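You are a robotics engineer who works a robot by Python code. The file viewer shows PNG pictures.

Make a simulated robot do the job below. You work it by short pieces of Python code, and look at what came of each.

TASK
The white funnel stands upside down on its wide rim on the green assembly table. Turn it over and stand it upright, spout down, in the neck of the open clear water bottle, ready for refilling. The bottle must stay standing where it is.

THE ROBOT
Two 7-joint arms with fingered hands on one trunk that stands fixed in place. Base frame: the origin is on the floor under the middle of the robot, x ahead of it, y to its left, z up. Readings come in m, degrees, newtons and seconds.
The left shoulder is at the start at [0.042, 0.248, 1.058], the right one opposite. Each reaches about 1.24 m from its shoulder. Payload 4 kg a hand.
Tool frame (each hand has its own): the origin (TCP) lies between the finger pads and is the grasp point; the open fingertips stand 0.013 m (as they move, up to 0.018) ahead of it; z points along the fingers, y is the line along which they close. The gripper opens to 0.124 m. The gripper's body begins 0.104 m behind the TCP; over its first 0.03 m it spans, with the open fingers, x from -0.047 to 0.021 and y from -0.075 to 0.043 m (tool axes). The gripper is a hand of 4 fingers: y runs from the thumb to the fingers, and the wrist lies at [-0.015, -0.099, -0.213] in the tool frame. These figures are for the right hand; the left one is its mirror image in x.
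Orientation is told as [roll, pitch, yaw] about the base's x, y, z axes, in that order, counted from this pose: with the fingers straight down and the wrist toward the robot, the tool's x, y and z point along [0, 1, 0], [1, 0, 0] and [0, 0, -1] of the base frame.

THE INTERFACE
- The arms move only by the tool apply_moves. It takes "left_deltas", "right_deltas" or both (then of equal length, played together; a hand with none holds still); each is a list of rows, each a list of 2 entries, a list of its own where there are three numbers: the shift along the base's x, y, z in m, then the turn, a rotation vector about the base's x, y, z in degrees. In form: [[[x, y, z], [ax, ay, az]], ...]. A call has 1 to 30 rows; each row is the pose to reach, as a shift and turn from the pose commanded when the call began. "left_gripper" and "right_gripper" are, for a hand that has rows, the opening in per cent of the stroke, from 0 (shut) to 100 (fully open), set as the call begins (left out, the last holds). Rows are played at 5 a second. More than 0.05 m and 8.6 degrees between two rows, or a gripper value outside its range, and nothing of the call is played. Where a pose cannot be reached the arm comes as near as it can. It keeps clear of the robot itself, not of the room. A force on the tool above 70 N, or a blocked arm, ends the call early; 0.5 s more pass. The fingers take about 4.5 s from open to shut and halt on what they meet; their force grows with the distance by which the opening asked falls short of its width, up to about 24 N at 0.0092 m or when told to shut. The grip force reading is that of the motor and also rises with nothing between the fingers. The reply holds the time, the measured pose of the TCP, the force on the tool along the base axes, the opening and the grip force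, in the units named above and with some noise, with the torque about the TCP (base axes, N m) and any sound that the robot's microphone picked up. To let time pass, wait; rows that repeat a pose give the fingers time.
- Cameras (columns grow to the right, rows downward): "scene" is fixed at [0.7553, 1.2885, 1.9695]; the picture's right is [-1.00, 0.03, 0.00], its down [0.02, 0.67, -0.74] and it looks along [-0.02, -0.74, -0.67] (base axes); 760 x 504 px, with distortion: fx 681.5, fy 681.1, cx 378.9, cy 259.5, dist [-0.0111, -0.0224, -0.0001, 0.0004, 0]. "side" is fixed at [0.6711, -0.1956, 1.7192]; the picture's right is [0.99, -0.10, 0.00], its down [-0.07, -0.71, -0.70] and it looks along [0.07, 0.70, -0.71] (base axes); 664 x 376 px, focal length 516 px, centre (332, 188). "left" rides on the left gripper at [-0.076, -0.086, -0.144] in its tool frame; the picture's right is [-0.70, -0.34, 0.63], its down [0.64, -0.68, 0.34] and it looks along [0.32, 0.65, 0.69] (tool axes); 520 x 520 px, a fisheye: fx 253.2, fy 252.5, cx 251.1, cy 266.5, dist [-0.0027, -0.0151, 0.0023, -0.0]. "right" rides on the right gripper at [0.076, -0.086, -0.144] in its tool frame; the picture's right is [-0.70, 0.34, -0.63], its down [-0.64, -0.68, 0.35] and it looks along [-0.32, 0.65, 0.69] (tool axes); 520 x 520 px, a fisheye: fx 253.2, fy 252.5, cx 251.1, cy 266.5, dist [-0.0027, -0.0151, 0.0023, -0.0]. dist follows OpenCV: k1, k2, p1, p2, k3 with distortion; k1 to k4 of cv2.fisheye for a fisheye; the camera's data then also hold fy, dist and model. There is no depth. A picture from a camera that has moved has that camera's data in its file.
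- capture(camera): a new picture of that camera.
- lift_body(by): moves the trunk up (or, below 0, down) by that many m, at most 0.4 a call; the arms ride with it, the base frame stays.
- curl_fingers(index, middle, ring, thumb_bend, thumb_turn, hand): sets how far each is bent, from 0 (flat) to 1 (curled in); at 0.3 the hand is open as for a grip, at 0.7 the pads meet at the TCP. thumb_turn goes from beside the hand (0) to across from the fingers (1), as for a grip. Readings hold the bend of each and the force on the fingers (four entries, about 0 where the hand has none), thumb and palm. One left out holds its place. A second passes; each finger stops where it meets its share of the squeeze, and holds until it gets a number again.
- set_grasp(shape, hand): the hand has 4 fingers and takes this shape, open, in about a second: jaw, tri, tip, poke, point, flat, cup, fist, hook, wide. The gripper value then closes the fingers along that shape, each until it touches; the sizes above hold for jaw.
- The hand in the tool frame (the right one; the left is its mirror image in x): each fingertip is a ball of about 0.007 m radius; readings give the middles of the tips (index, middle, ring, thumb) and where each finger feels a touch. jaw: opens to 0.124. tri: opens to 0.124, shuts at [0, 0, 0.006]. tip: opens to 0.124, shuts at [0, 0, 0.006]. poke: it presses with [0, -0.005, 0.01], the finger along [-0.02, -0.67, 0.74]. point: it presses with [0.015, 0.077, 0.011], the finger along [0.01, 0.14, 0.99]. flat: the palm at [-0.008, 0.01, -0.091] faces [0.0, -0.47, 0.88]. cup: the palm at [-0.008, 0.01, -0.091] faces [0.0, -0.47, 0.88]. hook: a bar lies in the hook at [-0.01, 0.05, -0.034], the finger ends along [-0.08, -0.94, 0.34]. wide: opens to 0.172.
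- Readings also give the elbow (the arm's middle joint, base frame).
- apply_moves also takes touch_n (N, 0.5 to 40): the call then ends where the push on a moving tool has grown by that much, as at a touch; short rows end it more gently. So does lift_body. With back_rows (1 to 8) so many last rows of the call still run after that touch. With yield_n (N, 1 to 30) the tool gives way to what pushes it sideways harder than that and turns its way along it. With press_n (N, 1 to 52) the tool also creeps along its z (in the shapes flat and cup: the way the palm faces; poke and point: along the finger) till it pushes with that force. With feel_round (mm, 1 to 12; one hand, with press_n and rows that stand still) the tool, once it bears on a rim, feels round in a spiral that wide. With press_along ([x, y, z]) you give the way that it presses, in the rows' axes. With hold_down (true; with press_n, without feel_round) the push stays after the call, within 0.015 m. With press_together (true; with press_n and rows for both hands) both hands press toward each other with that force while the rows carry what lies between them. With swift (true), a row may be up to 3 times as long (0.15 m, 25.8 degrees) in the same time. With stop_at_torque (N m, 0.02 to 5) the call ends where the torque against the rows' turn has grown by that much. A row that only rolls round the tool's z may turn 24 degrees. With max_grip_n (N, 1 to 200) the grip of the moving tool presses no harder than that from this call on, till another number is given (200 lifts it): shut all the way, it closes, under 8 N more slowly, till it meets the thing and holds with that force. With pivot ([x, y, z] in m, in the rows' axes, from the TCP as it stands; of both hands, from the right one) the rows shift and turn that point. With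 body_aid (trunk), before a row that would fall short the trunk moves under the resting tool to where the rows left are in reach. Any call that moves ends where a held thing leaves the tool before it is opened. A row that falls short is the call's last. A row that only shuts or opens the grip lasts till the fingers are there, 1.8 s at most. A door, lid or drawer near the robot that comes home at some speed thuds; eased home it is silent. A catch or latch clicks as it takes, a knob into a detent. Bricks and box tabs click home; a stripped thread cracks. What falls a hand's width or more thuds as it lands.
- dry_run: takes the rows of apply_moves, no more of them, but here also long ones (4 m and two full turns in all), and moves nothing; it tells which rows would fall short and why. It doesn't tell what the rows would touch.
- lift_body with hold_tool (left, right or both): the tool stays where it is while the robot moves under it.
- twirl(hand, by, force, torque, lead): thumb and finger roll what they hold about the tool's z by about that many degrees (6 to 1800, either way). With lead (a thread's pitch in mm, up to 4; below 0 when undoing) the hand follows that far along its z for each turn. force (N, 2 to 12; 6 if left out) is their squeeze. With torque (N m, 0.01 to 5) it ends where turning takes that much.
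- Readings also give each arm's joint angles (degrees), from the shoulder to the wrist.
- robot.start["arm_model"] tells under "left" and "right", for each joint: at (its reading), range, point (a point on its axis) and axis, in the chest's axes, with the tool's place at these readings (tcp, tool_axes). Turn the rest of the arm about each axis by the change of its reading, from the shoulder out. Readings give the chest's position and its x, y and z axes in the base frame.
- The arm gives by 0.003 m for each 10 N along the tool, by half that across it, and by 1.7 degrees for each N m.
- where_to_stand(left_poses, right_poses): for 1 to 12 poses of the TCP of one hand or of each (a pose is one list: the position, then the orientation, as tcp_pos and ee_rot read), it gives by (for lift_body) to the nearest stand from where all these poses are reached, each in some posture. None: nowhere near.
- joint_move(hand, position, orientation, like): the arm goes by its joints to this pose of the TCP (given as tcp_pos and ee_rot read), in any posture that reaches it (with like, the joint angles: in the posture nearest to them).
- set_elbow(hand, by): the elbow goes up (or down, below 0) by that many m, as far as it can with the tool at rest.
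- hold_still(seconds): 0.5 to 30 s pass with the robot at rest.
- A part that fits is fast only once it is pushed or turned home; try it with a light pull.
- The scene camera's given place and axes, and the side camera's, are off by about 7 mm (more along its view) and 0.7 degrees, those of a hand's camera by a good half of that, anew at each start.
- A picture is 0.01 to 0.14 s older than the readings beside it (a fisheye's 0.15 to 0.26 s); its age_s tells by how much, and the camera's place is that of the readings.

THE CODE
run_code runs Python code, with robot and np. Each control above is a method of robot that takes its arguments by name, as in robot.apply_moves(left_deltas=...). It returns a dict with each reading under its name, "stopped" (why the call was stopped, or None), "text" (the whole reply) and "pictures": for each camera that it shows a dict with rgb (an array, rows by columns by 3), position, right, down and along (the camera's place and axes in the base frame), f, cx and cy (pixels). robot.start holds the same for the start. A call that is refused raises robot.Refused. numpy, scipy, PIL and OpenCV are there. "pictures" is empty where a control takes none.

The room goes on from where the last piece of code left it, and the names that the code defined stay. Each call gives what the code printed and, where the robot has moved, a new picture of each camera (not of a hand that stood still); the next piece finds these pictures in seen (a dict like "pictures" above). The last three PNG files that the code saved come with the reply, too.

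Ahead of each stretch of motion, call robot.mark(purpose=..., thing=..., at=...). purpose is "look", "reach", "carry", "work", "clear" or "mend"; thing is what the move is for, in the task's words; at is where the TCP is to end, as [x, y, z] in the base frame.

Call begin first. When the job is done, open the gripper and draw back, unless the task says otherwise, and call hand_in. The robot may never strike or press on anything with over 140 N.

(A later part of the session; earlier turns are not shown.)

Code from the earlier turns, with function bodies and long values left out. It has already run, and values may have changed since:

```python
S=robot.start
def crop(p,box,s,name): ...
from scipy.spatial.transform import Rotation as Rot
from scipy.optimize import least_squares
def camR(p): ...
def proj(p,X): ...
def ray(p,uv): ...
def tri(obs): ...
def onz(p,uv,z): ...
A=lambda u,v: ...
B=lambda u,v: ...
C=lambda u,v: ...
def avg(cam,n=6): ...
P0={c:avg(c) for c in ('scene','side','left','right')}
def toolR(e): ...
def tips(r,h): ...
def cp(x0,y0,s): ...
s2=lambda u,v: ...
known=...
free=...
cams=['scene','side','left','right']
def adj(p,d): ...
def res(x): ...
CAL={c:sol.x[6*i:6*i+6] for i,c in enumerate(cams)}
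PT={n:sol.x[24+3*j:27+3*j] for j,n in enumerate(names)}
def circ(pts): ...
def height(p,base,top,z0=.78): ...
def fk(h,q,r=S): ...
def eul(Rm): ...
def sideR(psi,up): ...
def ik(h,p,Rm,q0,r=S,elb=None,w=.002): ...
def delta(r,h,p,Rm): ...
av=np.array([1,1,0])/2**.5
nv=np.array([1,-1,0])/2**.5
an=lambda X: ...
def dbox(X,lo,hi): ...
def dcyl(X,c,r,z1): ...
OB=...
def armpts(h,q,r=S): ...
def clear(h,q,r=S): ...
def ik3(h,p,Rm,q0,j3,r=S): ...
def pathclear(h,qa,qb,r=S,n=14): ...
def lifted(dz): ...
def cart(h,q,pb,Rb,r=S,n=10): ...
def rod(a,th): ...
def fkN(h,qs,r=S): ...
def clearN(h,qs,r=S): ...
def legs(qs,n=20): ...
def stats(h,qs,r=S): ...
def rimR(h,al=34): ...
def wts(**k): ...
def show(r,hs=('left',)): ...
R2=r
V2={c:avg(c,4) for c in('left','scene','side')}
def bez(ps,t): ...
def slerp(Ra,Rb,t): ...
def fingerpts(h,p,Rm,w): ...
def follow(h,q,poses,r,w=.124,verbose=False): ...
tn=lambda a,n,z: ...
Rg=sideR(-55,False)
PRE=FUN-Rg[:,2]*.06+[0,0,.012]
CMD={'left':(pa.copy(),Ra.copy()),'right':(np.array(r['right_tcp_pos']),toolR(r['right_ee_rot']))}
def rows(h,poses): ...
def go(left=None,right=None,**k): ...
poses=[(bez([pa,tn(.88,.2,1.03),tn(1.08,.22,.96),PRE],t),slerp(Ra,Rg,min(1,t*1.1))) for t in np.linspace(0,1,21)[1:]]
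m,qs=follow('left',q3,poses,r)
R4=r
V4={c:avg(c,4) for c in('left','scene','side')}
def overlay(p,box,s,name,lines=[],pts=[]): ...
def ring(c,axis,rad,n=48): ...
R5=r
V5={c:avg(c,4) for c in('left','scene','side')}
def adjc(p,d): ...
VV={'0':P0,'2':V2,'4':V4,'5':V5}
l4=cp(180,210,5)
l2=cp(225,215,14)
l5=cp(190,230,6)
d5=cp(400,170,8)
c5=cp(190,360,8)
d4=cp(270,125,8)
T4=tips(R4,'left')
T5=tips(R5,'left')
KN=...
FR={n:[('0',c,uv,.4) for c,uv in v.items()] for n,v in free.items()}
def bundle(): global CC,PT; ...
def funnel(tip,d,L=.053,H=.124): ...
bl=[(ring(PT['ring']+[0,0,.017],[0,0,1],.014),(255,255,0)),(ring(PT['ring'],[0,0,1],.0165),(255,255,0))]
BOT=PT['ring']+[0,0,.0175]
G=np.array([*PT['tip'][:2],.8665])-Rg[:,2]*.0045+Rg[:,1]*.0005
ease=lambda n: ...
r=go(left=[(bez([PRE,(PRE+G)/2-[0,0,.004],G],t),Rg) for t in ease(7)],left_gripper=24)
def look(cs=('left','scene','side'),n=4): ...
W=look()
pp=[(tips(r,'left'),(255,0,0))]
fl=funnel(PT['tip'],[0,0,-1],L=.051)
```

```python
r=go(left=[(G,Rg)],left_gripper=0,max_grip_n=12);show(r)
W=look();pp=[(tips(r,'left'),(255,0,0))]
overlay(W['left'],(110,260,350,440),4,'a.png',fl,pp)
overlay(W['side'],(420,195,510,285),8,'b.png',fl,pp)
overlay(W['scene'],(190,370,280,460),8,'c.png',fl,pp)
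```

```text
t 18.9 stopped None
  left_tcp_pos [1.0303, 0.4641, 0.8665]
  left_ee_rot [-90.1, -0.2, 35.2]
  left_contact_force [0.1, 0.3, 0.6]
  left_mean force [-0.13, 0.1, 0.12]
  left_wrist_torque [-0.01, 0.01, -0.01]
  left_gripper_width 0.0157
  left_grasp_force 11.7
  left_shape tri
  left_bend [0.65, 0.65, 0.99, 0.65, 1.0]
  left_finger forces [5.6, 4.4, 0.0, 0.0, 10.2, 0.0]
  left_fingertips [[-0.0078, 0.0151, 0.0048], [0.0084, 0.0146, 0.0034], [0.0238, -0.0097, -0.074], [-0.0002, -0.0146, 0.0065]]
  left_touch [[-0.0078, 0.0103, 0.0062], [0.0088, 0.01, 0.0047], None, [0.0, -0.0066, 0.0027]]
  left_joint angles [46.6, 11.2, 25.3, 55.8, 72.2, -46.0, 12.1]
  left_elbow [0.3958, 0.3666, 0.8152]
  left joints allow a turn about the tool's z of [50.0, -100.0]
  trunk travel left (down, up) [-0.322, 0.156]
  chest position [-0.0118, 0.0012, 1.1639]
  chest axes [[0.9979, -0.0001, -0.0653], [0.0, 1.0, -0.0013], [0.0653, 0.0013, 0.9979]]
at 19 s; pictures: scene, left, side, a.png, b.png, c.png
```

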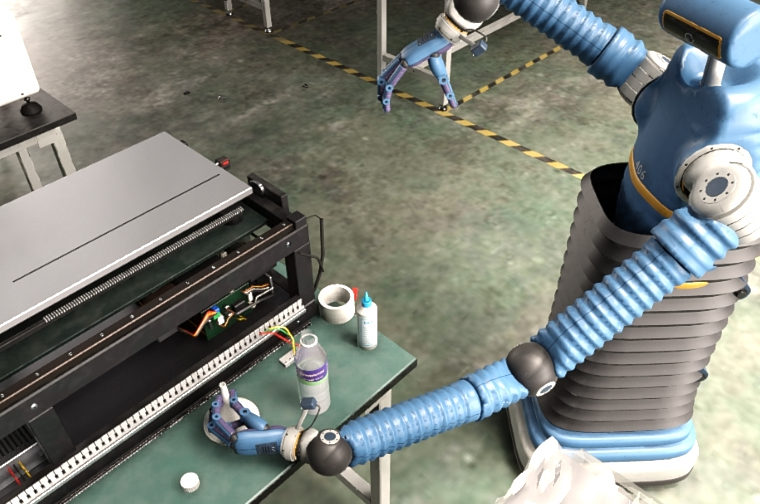

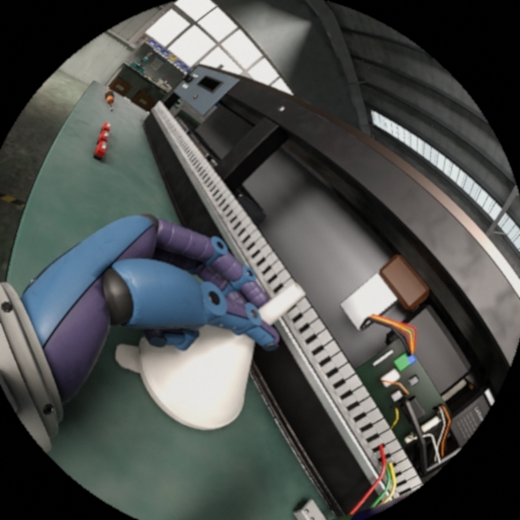

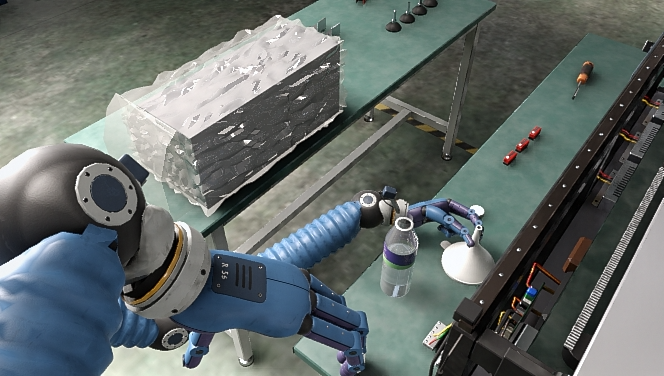

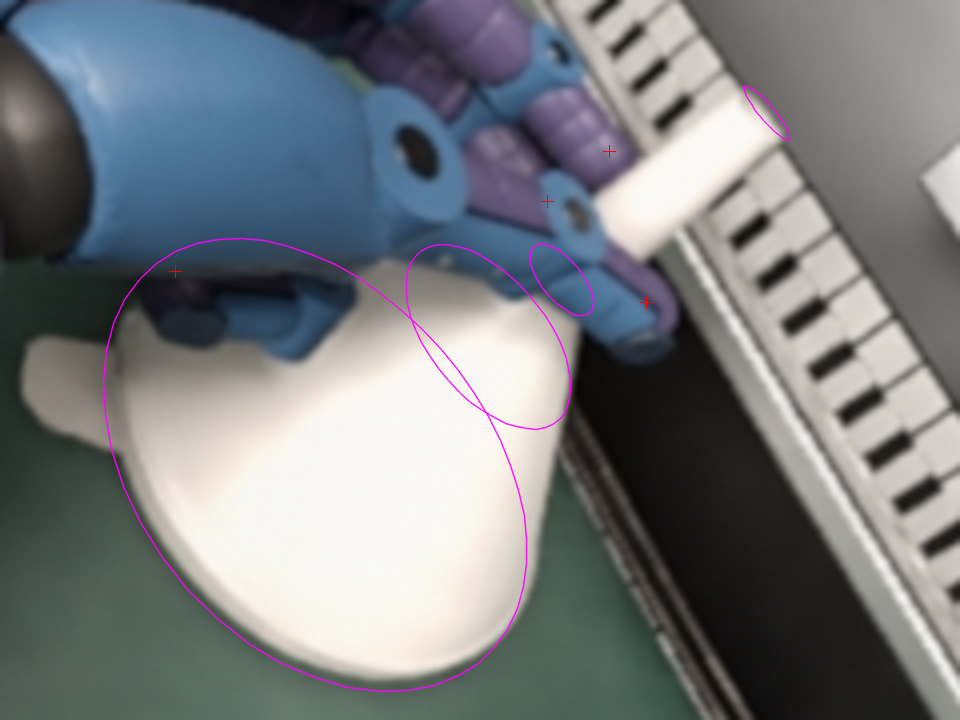

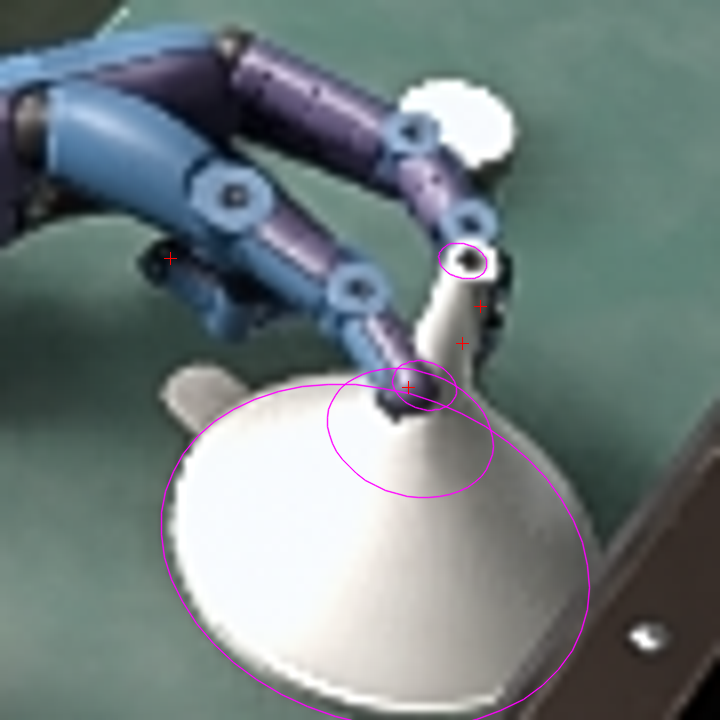

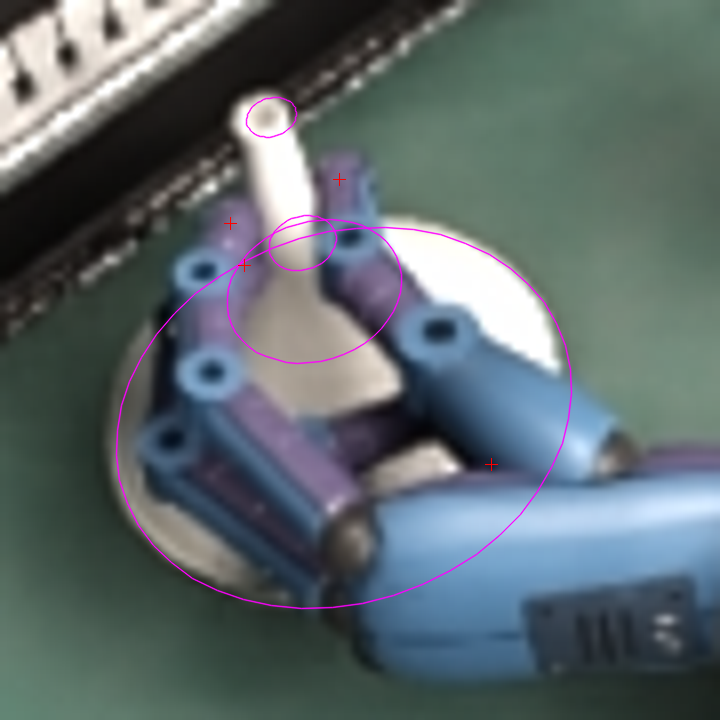

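```python
R6=r;W6=W;q6=np.array(r['left_joint angles'])
FT=np.vstack([ring([.088,.001,.005],[1,0,0],.059,24),ring([.075,.001,.005],[1,0,0],.058,24),ring([.045,.001,.005],[1,0,0],.035,12),ring([-.039,.001,.005],[1,0,0],.006,6),[[.088,0,-.075]]])
def fclear(poses): 
    X=np.vstack([p+FT@Rm.T for p,Rm in poses]);return {'F_'+k:round(float(OB[k](X).min()),3) for k in('bottle','mach')}
sm=lambda t:(lambda u:u*u*(3-2*u))(np.clip(t,0,1))
def trap(t,a=.2):
    t=np.clip(t,0,1);v=1/(1-a)
    return .5*v*t*t/a if t<a else (1-.5*v*(1-t)**2/a if t>1-a else v*(t-a/2))
u=Rg@np.array([0,.602,.799]);u/=np.linalg.norm(u)
LIFT=G+[0,0,.06]-nv*.012+av*.003
def flip(psi,n=30):
    end=np.array([*BOT[:2],1.075])-sideR(psi,True)[:,2]*.005;out=[]
    for i in range(n):
        t=(i+1)/n;f=trap(t,.15)
        Rm=Rot.from_euler('z',(psi-19)*sm((t-.2)/.8),degrees=True).as_matrix()@Rot.from_rotvec(u*np.pi*f).as_matrix()@Rg
        out.append((bez([LIFT,tn(1.07,.35,1.06),tn(1.0,.32,1.12),end],trap(t,.12)),Rm))
    return out
for psi in(5,-10,-25):
    ps=[(LIFT,Rg)]+flip(psi);m,qs=follow('left',q6,ps,r,w=.016)
    print(psi,m,fclear(ps),qs[-1].round(),fk('left',qs[-1],r)[2][3],np.abs(np.diff(qs,axis=0)).max(),max(np.degrees(Rot.from_matrix(a[1]@b[1].T).magnitude()) for a,b in zip(ps[1:],ps[:-1])),np.abs(ps[-1][1]-sideR(psi,True)).max())
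    print(np.array(qs)[::4].round())
```

```text
5 {'t1': 0.093, 't2': 0.061, 'box': 0.07, 'flap': 0.023, 'mach': 0.137, 'bottle': 0.075, 'glue': 0.144, 'f_bottle': 0.055, 'f_glue': 0.139, 'f_mach': 0.075, 'f_t1': 0.099} {'F_bottle': 0.034, 'F_mach': 0.033} [  31.   38.   -2.  105.   74.  -41. -112.] [0.2447 0.5691 0.8193] 6.232197314598594 7.112531897529155 0.0001426512674670144
[[  48.   13.   24.   60.   68.  -48.   20.]
 [  48.   15.   21.   63.   67.  -48.   13.]
 [  48.   19.   16.   69.   65.  -49.   -3.]
 [  48.   23.   11.   76.   66.  -49.  -22.]
 [  46.   28.    6.   83.   68.  -50.  -42.]
 [  43.   32.    3.   91.   71.  -49.  -64.]
 [  38.   35.   -0.   98.   73.  -46.  -88.]
 [  32.   38.   -2.  104.   74.  -42. -109.]]
-10 {'t1': 0.093, 't2': 0.058, 'box': 0.074, 'flap': 0.051, 'mach': 0.137, 'bottle': 0.075, 'glue': 0.159, 'f_bottle': 0.055, 'f_glue': 0.136, 'f_mach': 0.075, 'f_t1': 0.099} {'F_bottle': 0.034, 'F_mach': 0.033} [  34.   30.    8.   97.   90.  -62. -132.] [0.286  0.5077 0.7968] 7.218069704186675 7.286481818678561 0.00014101803685584446
[[  48.   13.   24.   60.   68.  -48.   20.]
 [  48.   15.   21.   63.   67.  -48.   13.]
 [  48.   19.   16.   69.   65.  -49.   -3.]
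 [  49.   24.   11.   74.   68.  -51.  -24.]
 [  48.   27.    8.   80.   74.  -55.  -49.]
 [  45.   29.    6.   85.   81.  -58.  -76.]
 [  41.   30.    7.   91.   86.  -61. -104.]
 [  35.   30.    8.   97.   89.  -62. -128.]]
-25 {'t1': 0.093, 't2': 0.059, 'box': 0.078, 'flap': 0.069, 'mach': 0.137, 'bottle': 0.075, 'glue': 0.175, 'f_bottle': 0.055, 'f_glue': 0.14, 'f_mach': 0.075, 'f_t1': 0.099} {'F_bottle': 0.034, 'F_mach': 0.033} [  40.   26.   13.   88.   98.  -81. -140.] [0.3304 0.4822 0.8143] 7.293448737964951 7.572647794486508 0.00012977466007596528
[[  48.   13.   24.   60.   68.  -48.   20.]
 [  48.   15.   21.   63.   67.  -48.   13.]
 [  49.   19.   16.   69.   66.  -49.   -4.]
 [  49.   24.   11.   73.   71.  -53.  -27.]
 [  50.   27.    9.   76.   79.  -60.  -55.]
 [  49.   28.    9.   79.   88.  -69.  -84.]
 [  45.   28.   11.   83.   94.  -76. -113.]
 [  41.   26.   12.   87.   98.  -80. -137.]]
at 19 s; pictures: none, as the robot has not moved
```

```python
ps=flip(-20);lift=[(G+(LIFT-G)*t,Rg) for t in(.15,.45,.8,1)]
print(robot.dry_run(left_deltas=rows('left',[lift[-1]]+ps[1:]))['text'])
assert 'every row is in reach' in robot.dry_run(left_deltas=rows('left',[lift[-1]]+ps[1:]))['text']
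robot.mark(purpose='carry',thing='white funnel',at=ps[-1][0].tolist())
r=go(left=lift);print(r['stopped'],r['left_finger forces'],r['left_gripper_width'],r['left_touch'])
assert r['stopped'] is None and r['left_gripper_width']>.013 and min(r['left_finger forces'][:2])>2
r=go(left=ps);show(r)
W=look(('left','scene','side','right'));R7=r;W7=W
p=np.array(r['left_tcp_pos']);Rm=toolR(r['left_ee_rot'])
fl=funnel(p+Rm@[-.0385,.001,.005],Rm[:,0],L=.051)+bl;pp=[(tips(r,'left'),(255,0,0))]
overlay(W['left'],(110,220,410,440),4,'a.png',fl,pp)
overlay(W['side'],(355,115,475,245),8,'b.png',fl,pp)
overlay(W['scene'],(245,235,365,365),8,'c.png',fl,pp)
```

```text
every row is in reach
left fingertips at the last pose, as now bent (base frame): [[0.858, 0.405, 1.067], [0.857, 0.405, 1.083], [0.792, 0.455, 1.1], [0.87, 0.432, 1.075]]
None [5.1, 4.9, 0.0, 0.1, 10.2, 0.0] 0.0149 [[-0.0079, 0.0095, 0.0061], [0.0092, 0.01, 0.0044], None, [0.0002, -0.0067, 0.0031]]
t 26.4 stopped None
  left_tcp_pos [0.8594, 0.4223, 1.0744]
  left_ee_rot [90.0, 0.3, -110.4]
  left_contact_force [-0.3, 0.2, 0.0]
  left_wrist_torque [-0.02, -0.05, -0.03]
  left_gripper_width 0.0149
  left_grasp_force 11.8
  left_shape tri
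  left_bend [0.65, 0.65, 1.0, 0.65, 1.0]
  left_finger forces [5.0, 5.1, 0.1, 0.1, 10.4, 0.0]
  left_fingertips [[-0.0087, 0.0138, 0.0043], [0.0097, 0.0157, 0.0054], [0.0236, -0.0058, -0.0794], [-0.0002, -0.0146, 0.0065]]
  left_touch [[-0.0081, 0.0104, 0.0056], [0.0088, 0.0104, 0.0042], None, [-0.0004, -0.0067, 0.0026]]
  left_joint angles [38.3, 27.7, 10.9, 91.7, 96.5, -74.3, -137.7]
  left_elbow [0.3115, 0.496, 0.8097]
  left joints allow a turn about the tool's z of [230.0, -110.0]
  trunk travel left (down, up) [-0.322, 0.156]
  chest position [-0.0118, 0.0024, 1.1644]
  chest axes [[0.9979, -0.0001, -0.0651], [0.0, 1.0, -0.002], [0.0651, 0.002, 0.9979]]
at 26 s; pictures: scene, left, side, a.png, b.png, c.png
```

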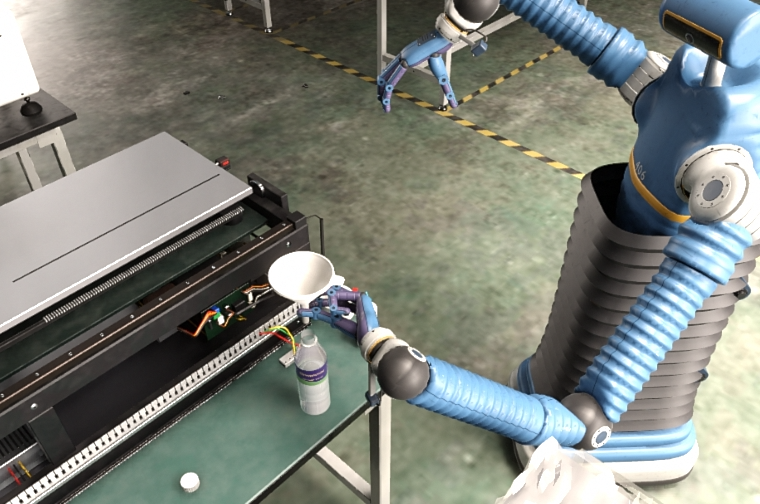

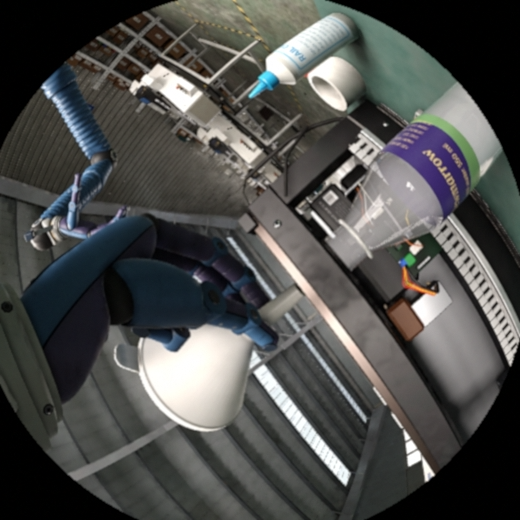

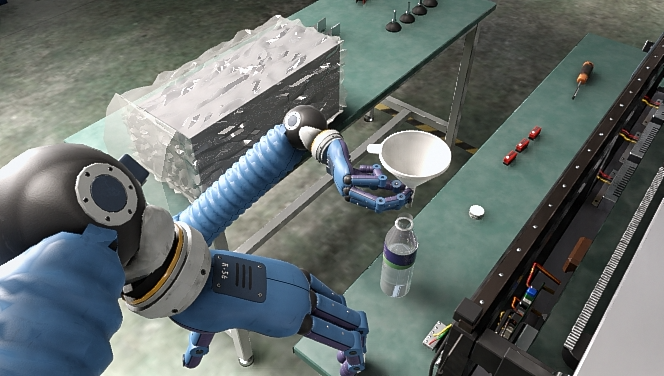

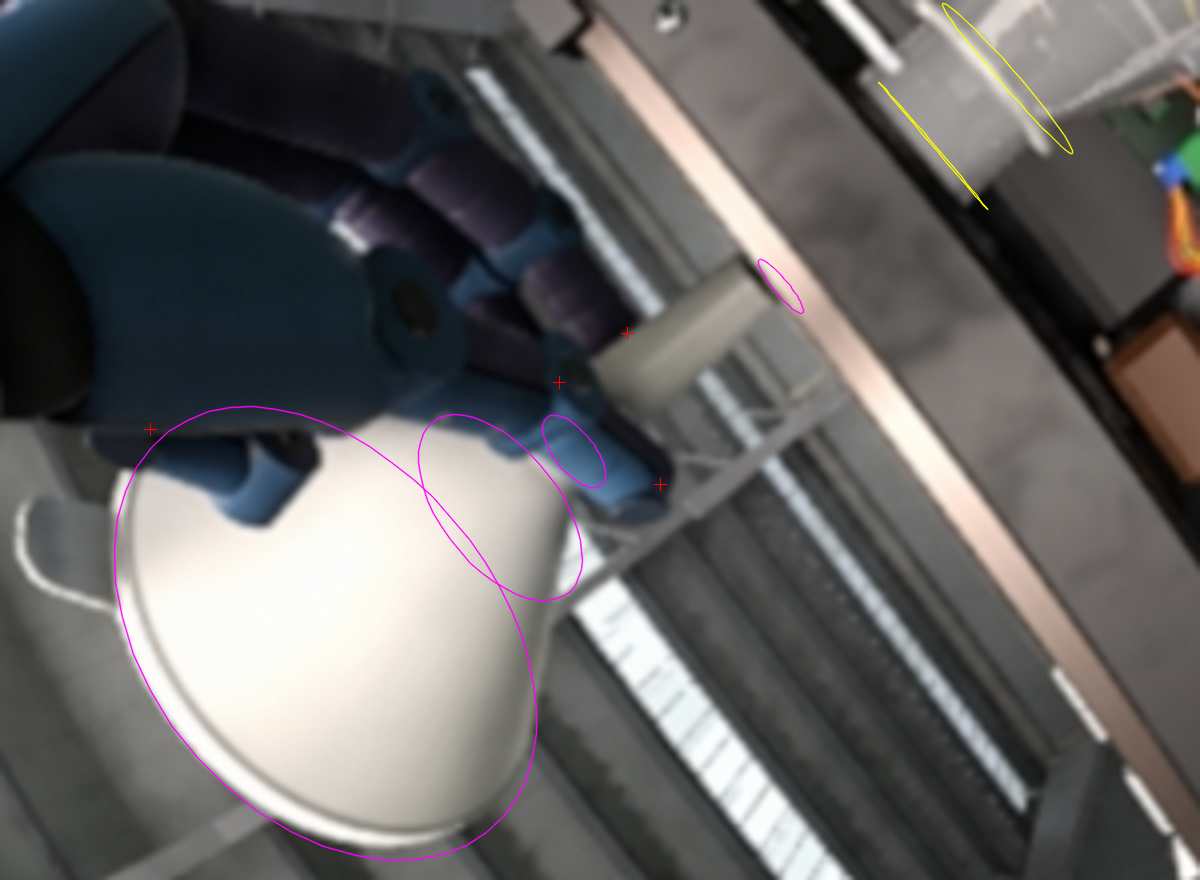

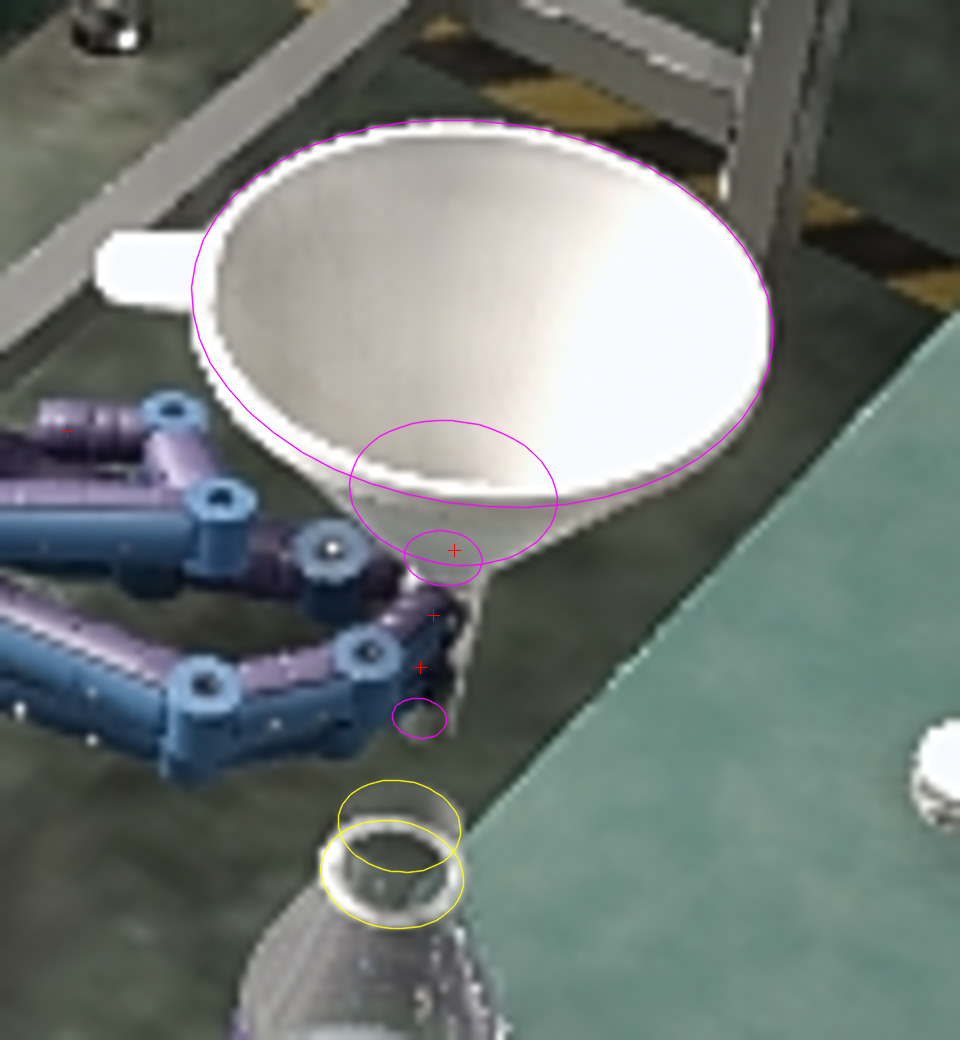

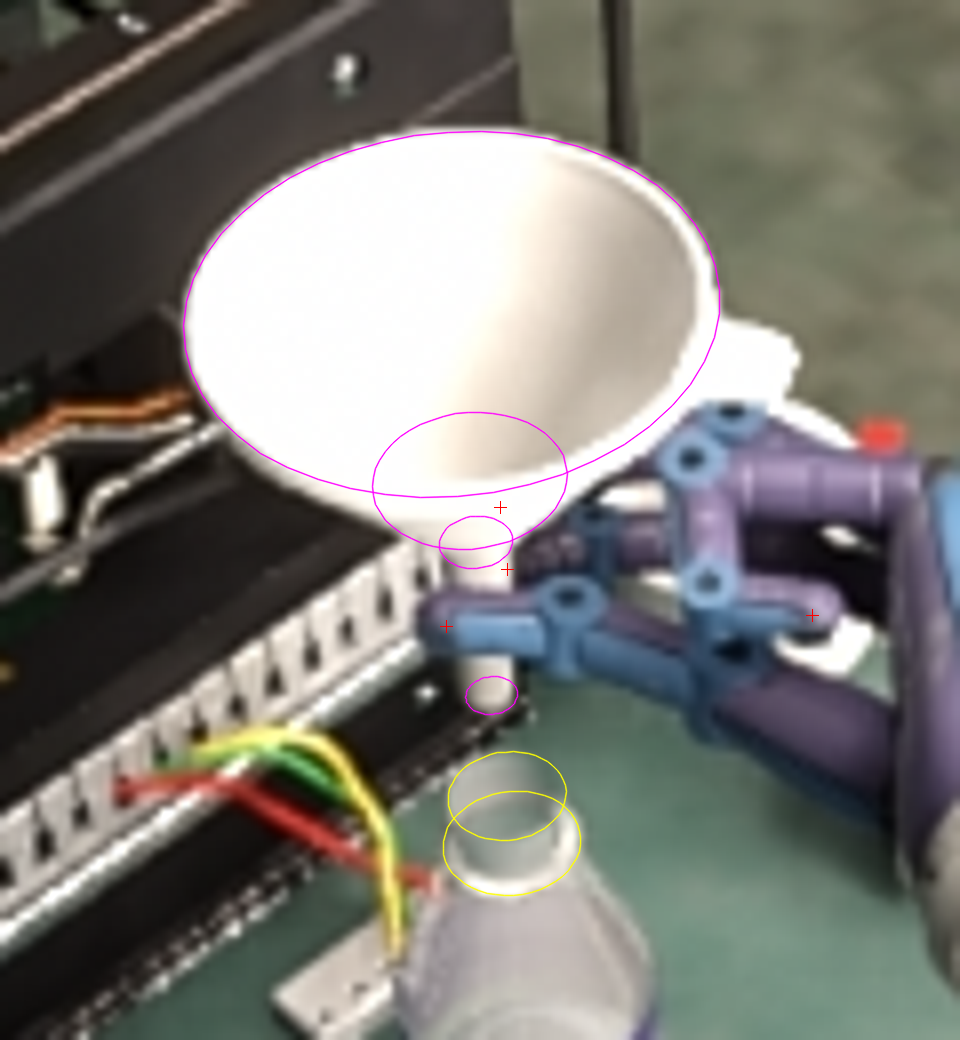

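```python
for nm,rr,V in(('0',S,P0),('2',R2,V2),('4',R4,V4),('5',R5,V5)):
    Rt=toolR(rr['left_ee_rot']);print(nm,(V['left']['position']-rr['left_tcp_pos'])@Rt,V['left']['along']@Rt)
V7={c:avg(c,4) for c in cams};Rt=toolR(r['left_ee_rot']);print((V7['left']['position']-r['left_tcp_pos'])@Rt,V7['left']['along']@Rt)
qr=np.array(r['right_joint angles']);CMD['right']=(np.array(r['right_tcp_pos']),toolR(r['right_ee_rot']));pr,Rr0=CMD['right'];print(qr,pr)
for h in(50,60,70):
    d=np.array([np.cos(np.radians(h)),np.sin(np.radians(h)),0]);Rr=rimR(h,33)
    GR=np.array([*BOT[:2],1.093])-d*.0485-Rr[:,2]*.005;PR=GR-Rr[:,2]*.05
    ps=[(bez([pr,PR-Rr[:,2]*.1,PR],trap(t)),slerp(Rr0,Rr,trap(t))) for t in np.linspace(0,1,17)[1:]]+[(GR,Rr),(GR-[0,0,.038],Rr)]
    m,qs=follow('right',qr,ps,r,w=.03);print(h,m,qs[-3].round(),qs[-1].round(),robot.dry_run(right_deltas=rows('right',ps))['text'][:200])
overlay(W['left'],(250,205,390,335),8,'a.png')
overlay(W['right'],(30,75,150,195),8,'b.png',fl,pp)
overlay(W['side'],(385,185,435,240),16,'c.png')
```

```text
0 [-0.0774 -0.0868 -0.1442] [0.3176 0.6486 0.6917]
2 [-0.0773 -0.0859 -0.1444] [0.3126 0.6485 0.6941]
4 [-0.0778 -0.0867 -0.1433] [0.3146 0.6508 0.691 ]
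5 [-0.0776 -0.0867 -0.1438] [0.315  0.6523 0.6895]
[-0.075  -0.0829 -0.1457] [0.3154 0.6478 0.6935]
[ 122.1   26.   -84.7  106.4  -97.    93.6 -100.2] [0.6324 0.0393 1.2726]
50 {'t1': 0.319, 't2': 0.492, 'box': 0.414, 'flap': 0.439, 'mach': 0.112, 'bottle': 0.114, 'glue': 0.167, 'f_bottle': 0.056, 'f_glue': 0.133, 'f_mach': 0.126, 'f_t1': 0.252} [ 102.    5.  -90.   80. -129.   33. -129.] [  96.    2.  -91.   76. -136.   31. -127.] every row is in reach
right fingertips at the last pose, as now bent (base frame): [[0.861, 0.43, 1.094], [0.874, 0.419, 1.094], [0.886, 0.407, 1.099], [0.791, 0.335, 1.022]]
60 {'t1': 0.319, 't2': 0.52, 'box': 0.45, 'flap': 0.476, 'mach': 0.081, 'bottle': 0.114, 'glue': 0.168, 'f_bottle': 0.056, 'f_glue': 0.133, 'f_mach': 0.12, 'f_t1': 0.252} [  99.    6.  -86.   76. -107.   28. -157.] [  94.    3.  -88.   72. -112.   24. -157.] every row is in reach
right fingertips at the last pose, as now bent (base frame): [[0.859, 0.43, 1.094], [0.873, 0.422, 1.094], [0.887, 0.412, 1.099], [0.807, 0.324, 1.022]]
70 {'t1': 0.318, 't2': 0.528, 'box': 0.465, 'flap': 0.489, 'mach': 0.068, 'bottle': 0.115, 'glue': 0.163, 'f_bottle': 0.056, 'f_glue': 0.135, 'f_mach': 0.115, 'f_t1': 0.252} [ 102.    7.  -92.   75.  -90.   21. -172.] [ 100.    3.  -98.   72.  -90.   14. -172.] right hand would fall short: row 14, 15, 16, 17, 18 (row 14: joint 7 at its end (1 is at the shoulder); short by 0.01 m and 4.0 degrees; another posture of the arm reaches the last pose; with body_aid
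at 26 s; pictures: scene, side, a.png, b.png, c.png
```

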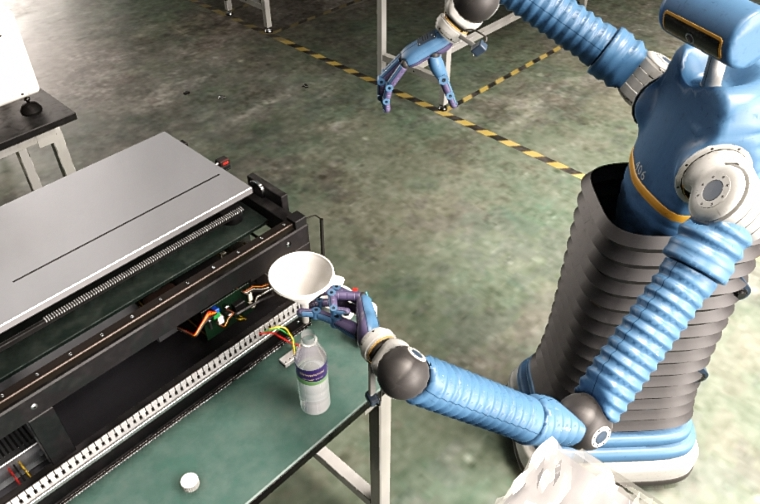

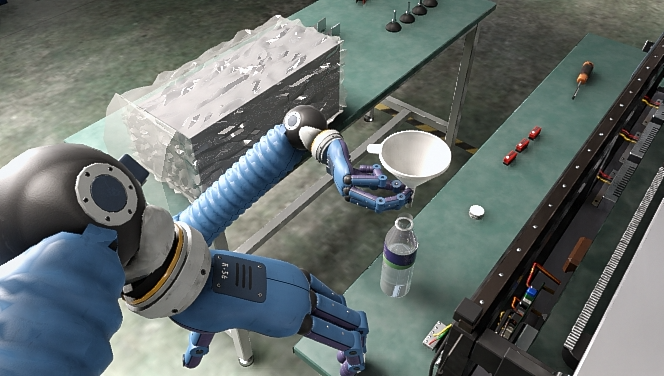

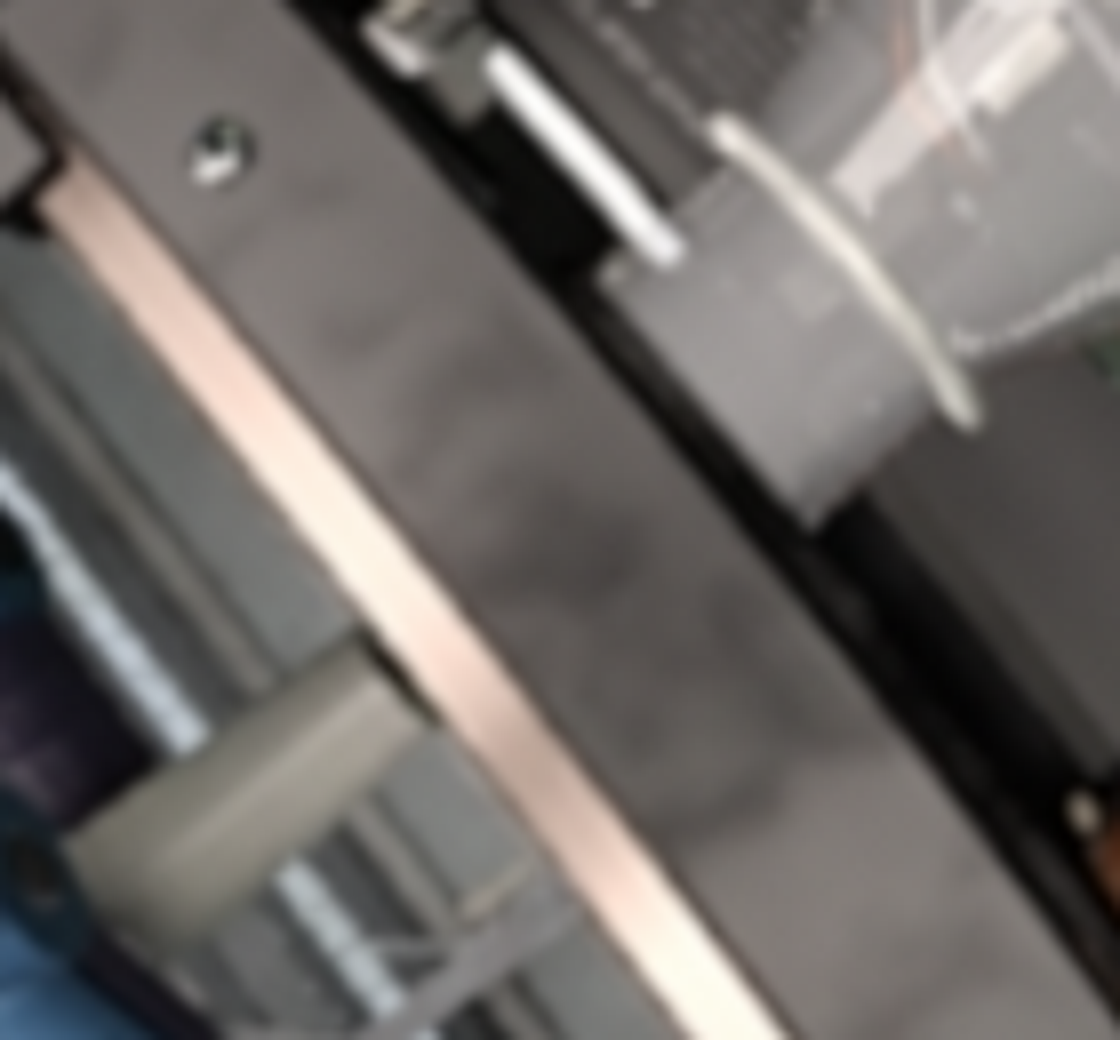

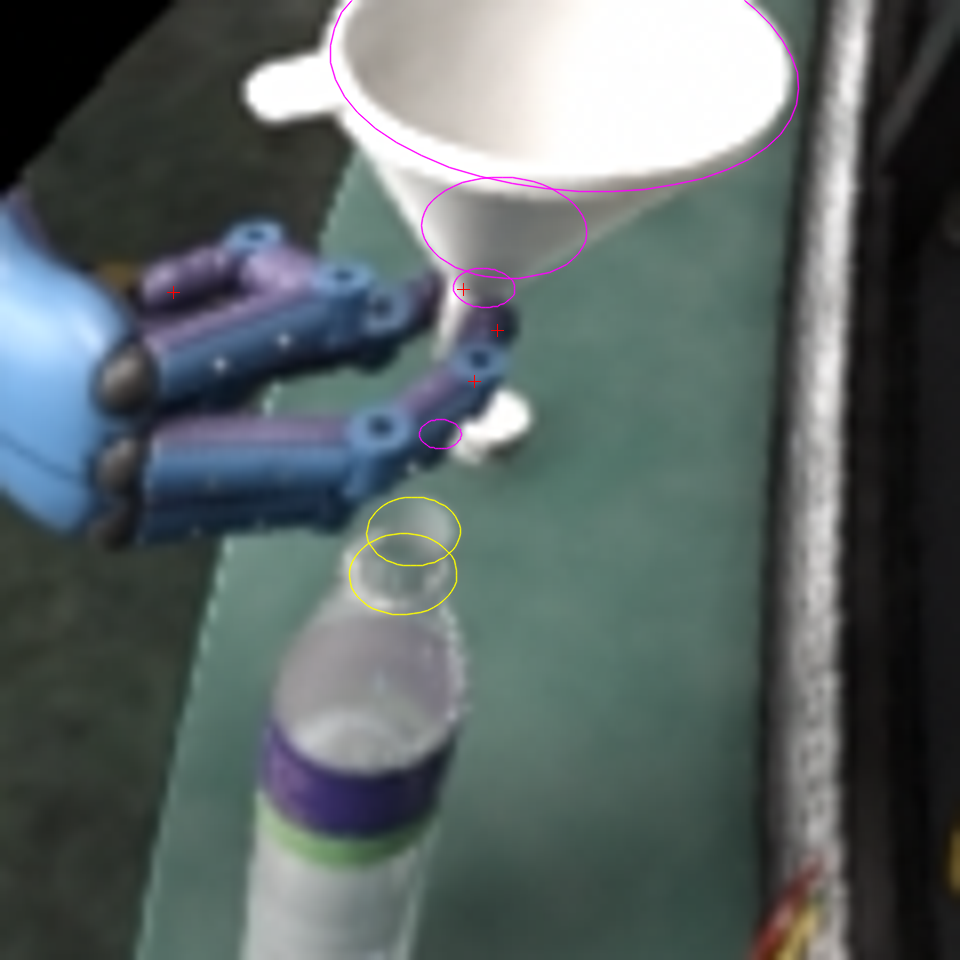

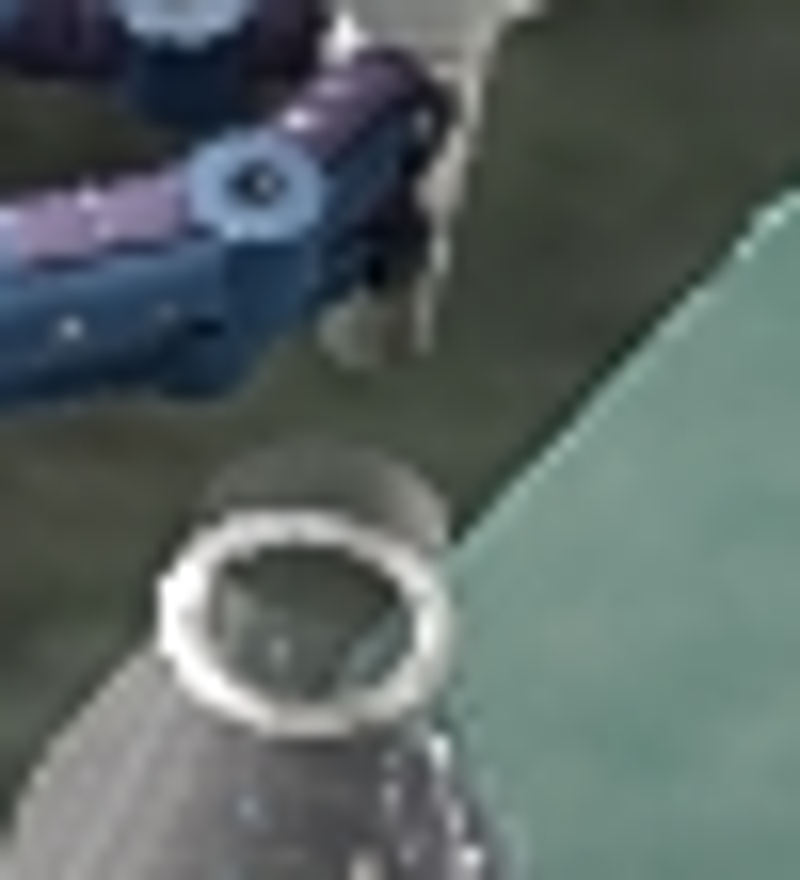

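```python
VV['7']=V7;l7=cp(250,205,8);d7=cp(385,185,16);c7=cp(245,235,8);r7=cp(30,75,8);s7=cp(355,115,8)
FR['ring']+=[('7','left',l7(843,275),.5)]
FR['tip7']=[('7','left',l7(400,677),.5),('7','side',d7(377,330),.4),('7','scene',c7(486,695),.4)];PT['tip7']=BOT+[0,0,.035]
FR['tab7']=[('7','side',s7(135,267),.6),('7','scene',c7(762,358),1),('7','right',r7(277,93),.7)];PT['tab7']=BOT+[-.06,0.02,.16]
FR['glue']+=[('7','left',(249,97),1.5)]
T7=tips(R7,'left');KN+=[('7','scene',T7[3],c7(444,622),.7)]
for mode in(0,1):
    def adjc(p,d):
        M=camR(p).T;return adj(p,np.r_[d[:3],(M@d[3:]) if mode else d[3:]])
    bundle()
    print('mouth z',[(z,proj(adjc(V7['left'],CC['left']),[*PT['ring'][:2],z])[0]-l7(703,402)) for z in(.998,1.,1.002)])
```

```text
[ -0.4  -0.1   1.6  -0.    0.2   0.4  -0.3   1.3  -0.6  -0.7   0.4   0.1   1.1  -1.2   0.9  -0.3   3.4  -0.9  -0.9   0.2   1.2   0.5   0.7   0.9  -0.4   0.1
   0.2   0.3   0.1   0.4  -0.1   0.3  -0.1  -0.1   0.3  -0.   -0.2  -2.1   0.1  -0.1   0.7   0.7  -0.2   0.2  -0.1   0.7   0.3   0.6  -0.1  -0.1   1.4   1.7
   0.7   1.2   0.9   1.9   1.8   1.4   0.3   1.   -3.    0.2  -1.5  -1.1   0.6  -0.3   2.4  -3.    1.3  -1.1   0.2   1.    0.8   0.6  -0.1   0.3   0.4  -0.1
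  -0.3  -0.2  -0.4  -0.   -0.5  -0.1   0.    1.   -0.8   2.7   0.2  -0.   -0.6   1.6  -0.6  -0.2   1.7  -2.2   0.9   1.6   0.7  -1.4  -0.7   0.5   1.2   0.6
  -0.2  -0.6   5.   -0.2  -0.4  -2.4  27.4   0.3  -0.4   0.1  -0.7  -0.2   0.2   1.3   0.7  -1.    0.8   0.6   0.4  -0.2   0.1  -2.1  -1.1  -1.3   0.3   1.5
  -0.3  -0.5   0.1  -0.6   1.1   0.8   5.4  -1.7  -0.4  -0.6   0.9  -0.1  -0.4   0.5  -1.2   3.2   2.    2.1   0.8  -0.6   2.4  -1.8   0.8   0.9  -0.6   0.8
   2.5 -14.4  -0.5  -0.3   0.1   0.3   1.2   0.3]
{'tip': array([1.032 , 0.4609, 0.9029]), 'ring': array([0.8615, 0.4183, 0.9843]), 'cap': array([1.0938, 0.6008, 0.794 ]), 'tab': array([0.9906, 0.5146, 0.7815]), 'glue': array([0.7505, 0.2567, 0.9495]), 'corner': array([0.6401, 0.3002, 0.7757]), 'tape': array([0.819 , 0.1505, 0.8301]), 'tip7': array([0.8627, 0.4107, 1.0423]), 'tab7': array([0.7952, 0.4376, 1.16  ])} {'scene': array([-0.0019, -0.0007,  0.0078, -0.0003,  0.0012,  0.003 ]), 'side': array([-0.0013,  0.0063, -0.0031, -0.0054,  0.0032,  0.0007]), 'left': array([ 0.004 , -0.004 ,  0.0032, -0.0017,  0.0185, -0.0049]), 'right': array([-0.0031,  0.0007,  0.0041,  0.0025,  0.0038,  0.0047])}
mouth z [(0.998, array([15.5417, -2.0163])), (1.0, array([13.2316, -0.0228])), (1.002, array([10.9164,  1.9675]))]
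[-0.4  0.   1.3  0.2 -0.2 -0.4 -0.3  1.3 -0.4 -0.8 -0.3  0.1  0.7 -0.3 -0.2 -1.   3.4 -0.1 -1.   0.2  1.1  0.3 -0.9 -0.5 -0.2  0.   0.3  0.2  0.2  0.6 -0.
  0.5  0.1 -0.   0.3  0.  -0.1 -2.  -0.  -0.   0.5  0.8 -0.3  0.1 -0.2  0.6  0.2  0.5 -0.1 -0.2  0.3 -0.2 -0.5 -0.7 -0.4  0.1  0.6  0.7  0.2  0.5 -3.4 -0.1
 -1.5 -1.1  0.5 -0.4  1.7 -1.   0.5  1.   1.   1.4  0.5  0.4 -0.3  0.2  0.2 -0.2 -0.3  0.2 -0.3  0.4 -0.5  0.2  0.2  1.1 -0.6  1.3  0.3  0.1 -1.5  0.2 -0.4
 -0.3 -0.7 -0.3  1.5  3.3  0.5 -1.3 -0.5  0.3 -0.1 -0.7 -0.3 -1.1  3.4  0.  -2.9 -1.8  8.3 -0.3 -0.7 -0.5 -0.4 -0.5  0.2  1.  -2.1  0.9  1.   0.5  0.3  0.3
 -1.1 -2.2 -1.1 -0.9  0.3  1.6 -0.2  0.  -0.6 -0.3  0.9 -0.1  0.4 -1.  -0.3 -1.3  1.  -0.  -1.1  1.1 -1.2  3.4  1.7  1.2  0.8 -0.3  3.2 -1.9  0.7  0.5 -0.6
  0.3  0.9 -6.1 -0.4 -0.2  0.1  0.4  1.1  0.2]
{'tip': array([1.0319, 0.4598, 0.9039]), 'ring': array([0.8618, 0.4182, 0.9845]), 'cap': array([1.0939, 0.6001, 0.7947]), 'tab': array([0.9906, 0.5138, 0.7814]), 'glue': array([0.7507, 0.2559, 0.9489]), 'corner': array([0.6402, 0.2992, 0.7766]), 'tape': array([0.8195, 0.1493, 0.8311]), 'tip7': array([0.8641, 0.4149, 1.0381]), 'tab7': array([0.7952, 0.4376, 1.16  ])} {'scene': array([-0.0019,  0.0001,  0.0063,  0.0018, -0.0015, -0.0029]), 'side': array([-0.0013,  0.0064, -0.0021, -0.0066, -0.0024,  0.0009]), 'left': array([ 0.0026, -0.0011, -0.0009, -0.0052,  0.0189, -0.0004]), 'right': array([-0.0034,  0.0006,  0.0039,  0.0015, -0.0047, -0.0028])}
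mouth z [(0.998, array([ 6.5856, -2.5659])), (1.0, array([ 4.3438, -0.5882])), (1.002, array([2.0987, 1.3858]))]
at 26 s; pictures: none, as the robot has not moved
```

```python
MOUNT={'left':([-.076,-.086,-.144],[[-.70,-.34,.63],[.64,-.68,.34],[.32,.65,.69]]),'right':([.076,-.086,-.144],[[-.70,.34,-.63],[-.64,-.68,.35],[-.32,.65,.69]])}
def mounted(p,c,rr):
    if c not in MOUNT: return p
    q=dict(p);Rt=toolR(rr[c+'_ee_rot']);q['position']=np.array(rr[c+'_tcp_pos'])+Rt@MOUNT[c][0]
    for k,v in zip(('right','down','along'),MOUNT[c][1]): q[k]=Rt@v
    return q
def state(n=10):
    rs=[robot.capture(camera='side') for i in range(n)];o=dict(rs[-1])
    for k in o:
        if k.endswith(('tcp_pos','ee_rot','fingertips','contact_force')): o[k]=np.mean([x[k] for x in rs],0)
    return o
st=state();print([k for k in st]); 
if 'left_tcp_pos' in st: print(st['left_tcp_pos'],st['left_ee_rot'])
RR={'0':S,'2':R2,'4':R4,'5':R5,'7':st if 'left_tcp_pos' in st else R7}
VV={v:{c:mounted(p,c,RR[v]) for c,p in VV[v].items()} for v in VV}
def adjc(p,d):
    M=camR(p).T;return adj(p,np.r_[M@d[:3],M@d[3:]])
FR={n:[(v,c,uv,max(s,.9) if c in MOUNT else s) for v,c,uv,s in L] for n,L in FR.items()}
bundle()
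print('mouth z',[(z,proj(adjc(VV['7']['left'],CC['left']),[*PT['ring'][:2],z])[0]-l7(703,402)) for z in(.998,1.,1.002)])
```

```text
['stopped', 'text', 'taken', 'pictures']
[ 0.  -1.1 -0.8  0.1 -0.  -0.3 -0.4 -0.4  1.3 -0.7 -0.3  0.2  1.2 -0.2 -0.6 -0.1  1.5  0.5  0.6  0.7 -1.1  0.4 -0.5 -1.2  0.  -0.3  0.7 -0.1  0.1  0.3 -0.1
  0.1 -0.2  0.1  0.2  0.1 -0.3 -2.  -0.1 -0.1  0.5  0.8 -0.1  0.1 -0.1  0.5  0.3  0.4  0.3 -0.6 -0.  -0.7 -0.7 -1.2 -0.5 -0.5 -0.6 -1.1  1.9  1.  -1.2  0.1
 -1.7 -0.8  0.4 -0.1  0.2 -1.  -0.3  0.7 -0.3  0.2  0.5  0.9 -0.4  0.6  0.2  0.1  0.  -0.1 -0.  -0.  -0.3 -0.1  0.4  0.8 -0.1  0.3  0.  -0.3 -0.   0.4 -0.1
 -0.3  1.3 -0.8 -0.1  0.7 -0.1  0.3 -0.1  0.2 -0.1  0.4 -0.1 -0.5  1.1 -0.3 -0.4 -0.4  0.1 -0.2 -0.5 -0.2 -0.5 -0.2  0.1  0.4  0.   0.8  0.6  0.3  0.6 -0.1
  0.2 -0.7 -0.4 -0.4  0.2  0.9 -0.2  0.4 -0.2  0.3 -0.3 -0.3 -0.7  0.   0.1 -0.2  0.5 -0.1 -0.2  0.4 -0.7  1.3  0.5  0.5  0.4 -0.7  2.  -0.9  0.7 -0.  -0.6
 -0.2 -0.1 -0.7  0.2  0.3 -0.1 -0.1 -0.6 -0.4]
{'tip': array([1.0315, 0.46  , 0.9049]), 'ring': array([0.8626, 0.4195, 0.9834]), 'cap': array([1.0941, 0.6007, 0.7947]), 'tab': array([0.991 , 0.5145, 0.7821]), 'glue': array([0.7502, 0.2563, 0.9476]), 'corner': array([0.64  , 0.3007, 0.7754]), 'tape': array([0.8205, 0.1488, 0.8304]), 'tip7': array([0.8652, 0.4183, 1.0352]), 'tab7': array([0.7959, 0.437 , 1.1601])} {'scene': array([ 0.0002, -0.0054, -0.004 ,  0.0008, -0.0004, -0.0022]), 'side': array([-0.0019, -0.002 ,  0.0064, -0.0052, -0.0022,  0.0014]), 'left': array([ 0.0042, -0.0007, -0.0021, -0.0005,  0.0083,  0.0025]), 'right': array([ 0.0022,  0.0024, -0.0038,  0.0022, -0.0027, -0.0063])}
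mouth z [(0.998, array([ 1.6707, -1.7116])), (1.0, array([-0.5321,  0.2423])), (1.002, array([-2.7367,  2.1918]))]
at 26 s; pictures: none, as the robot has not moved
```

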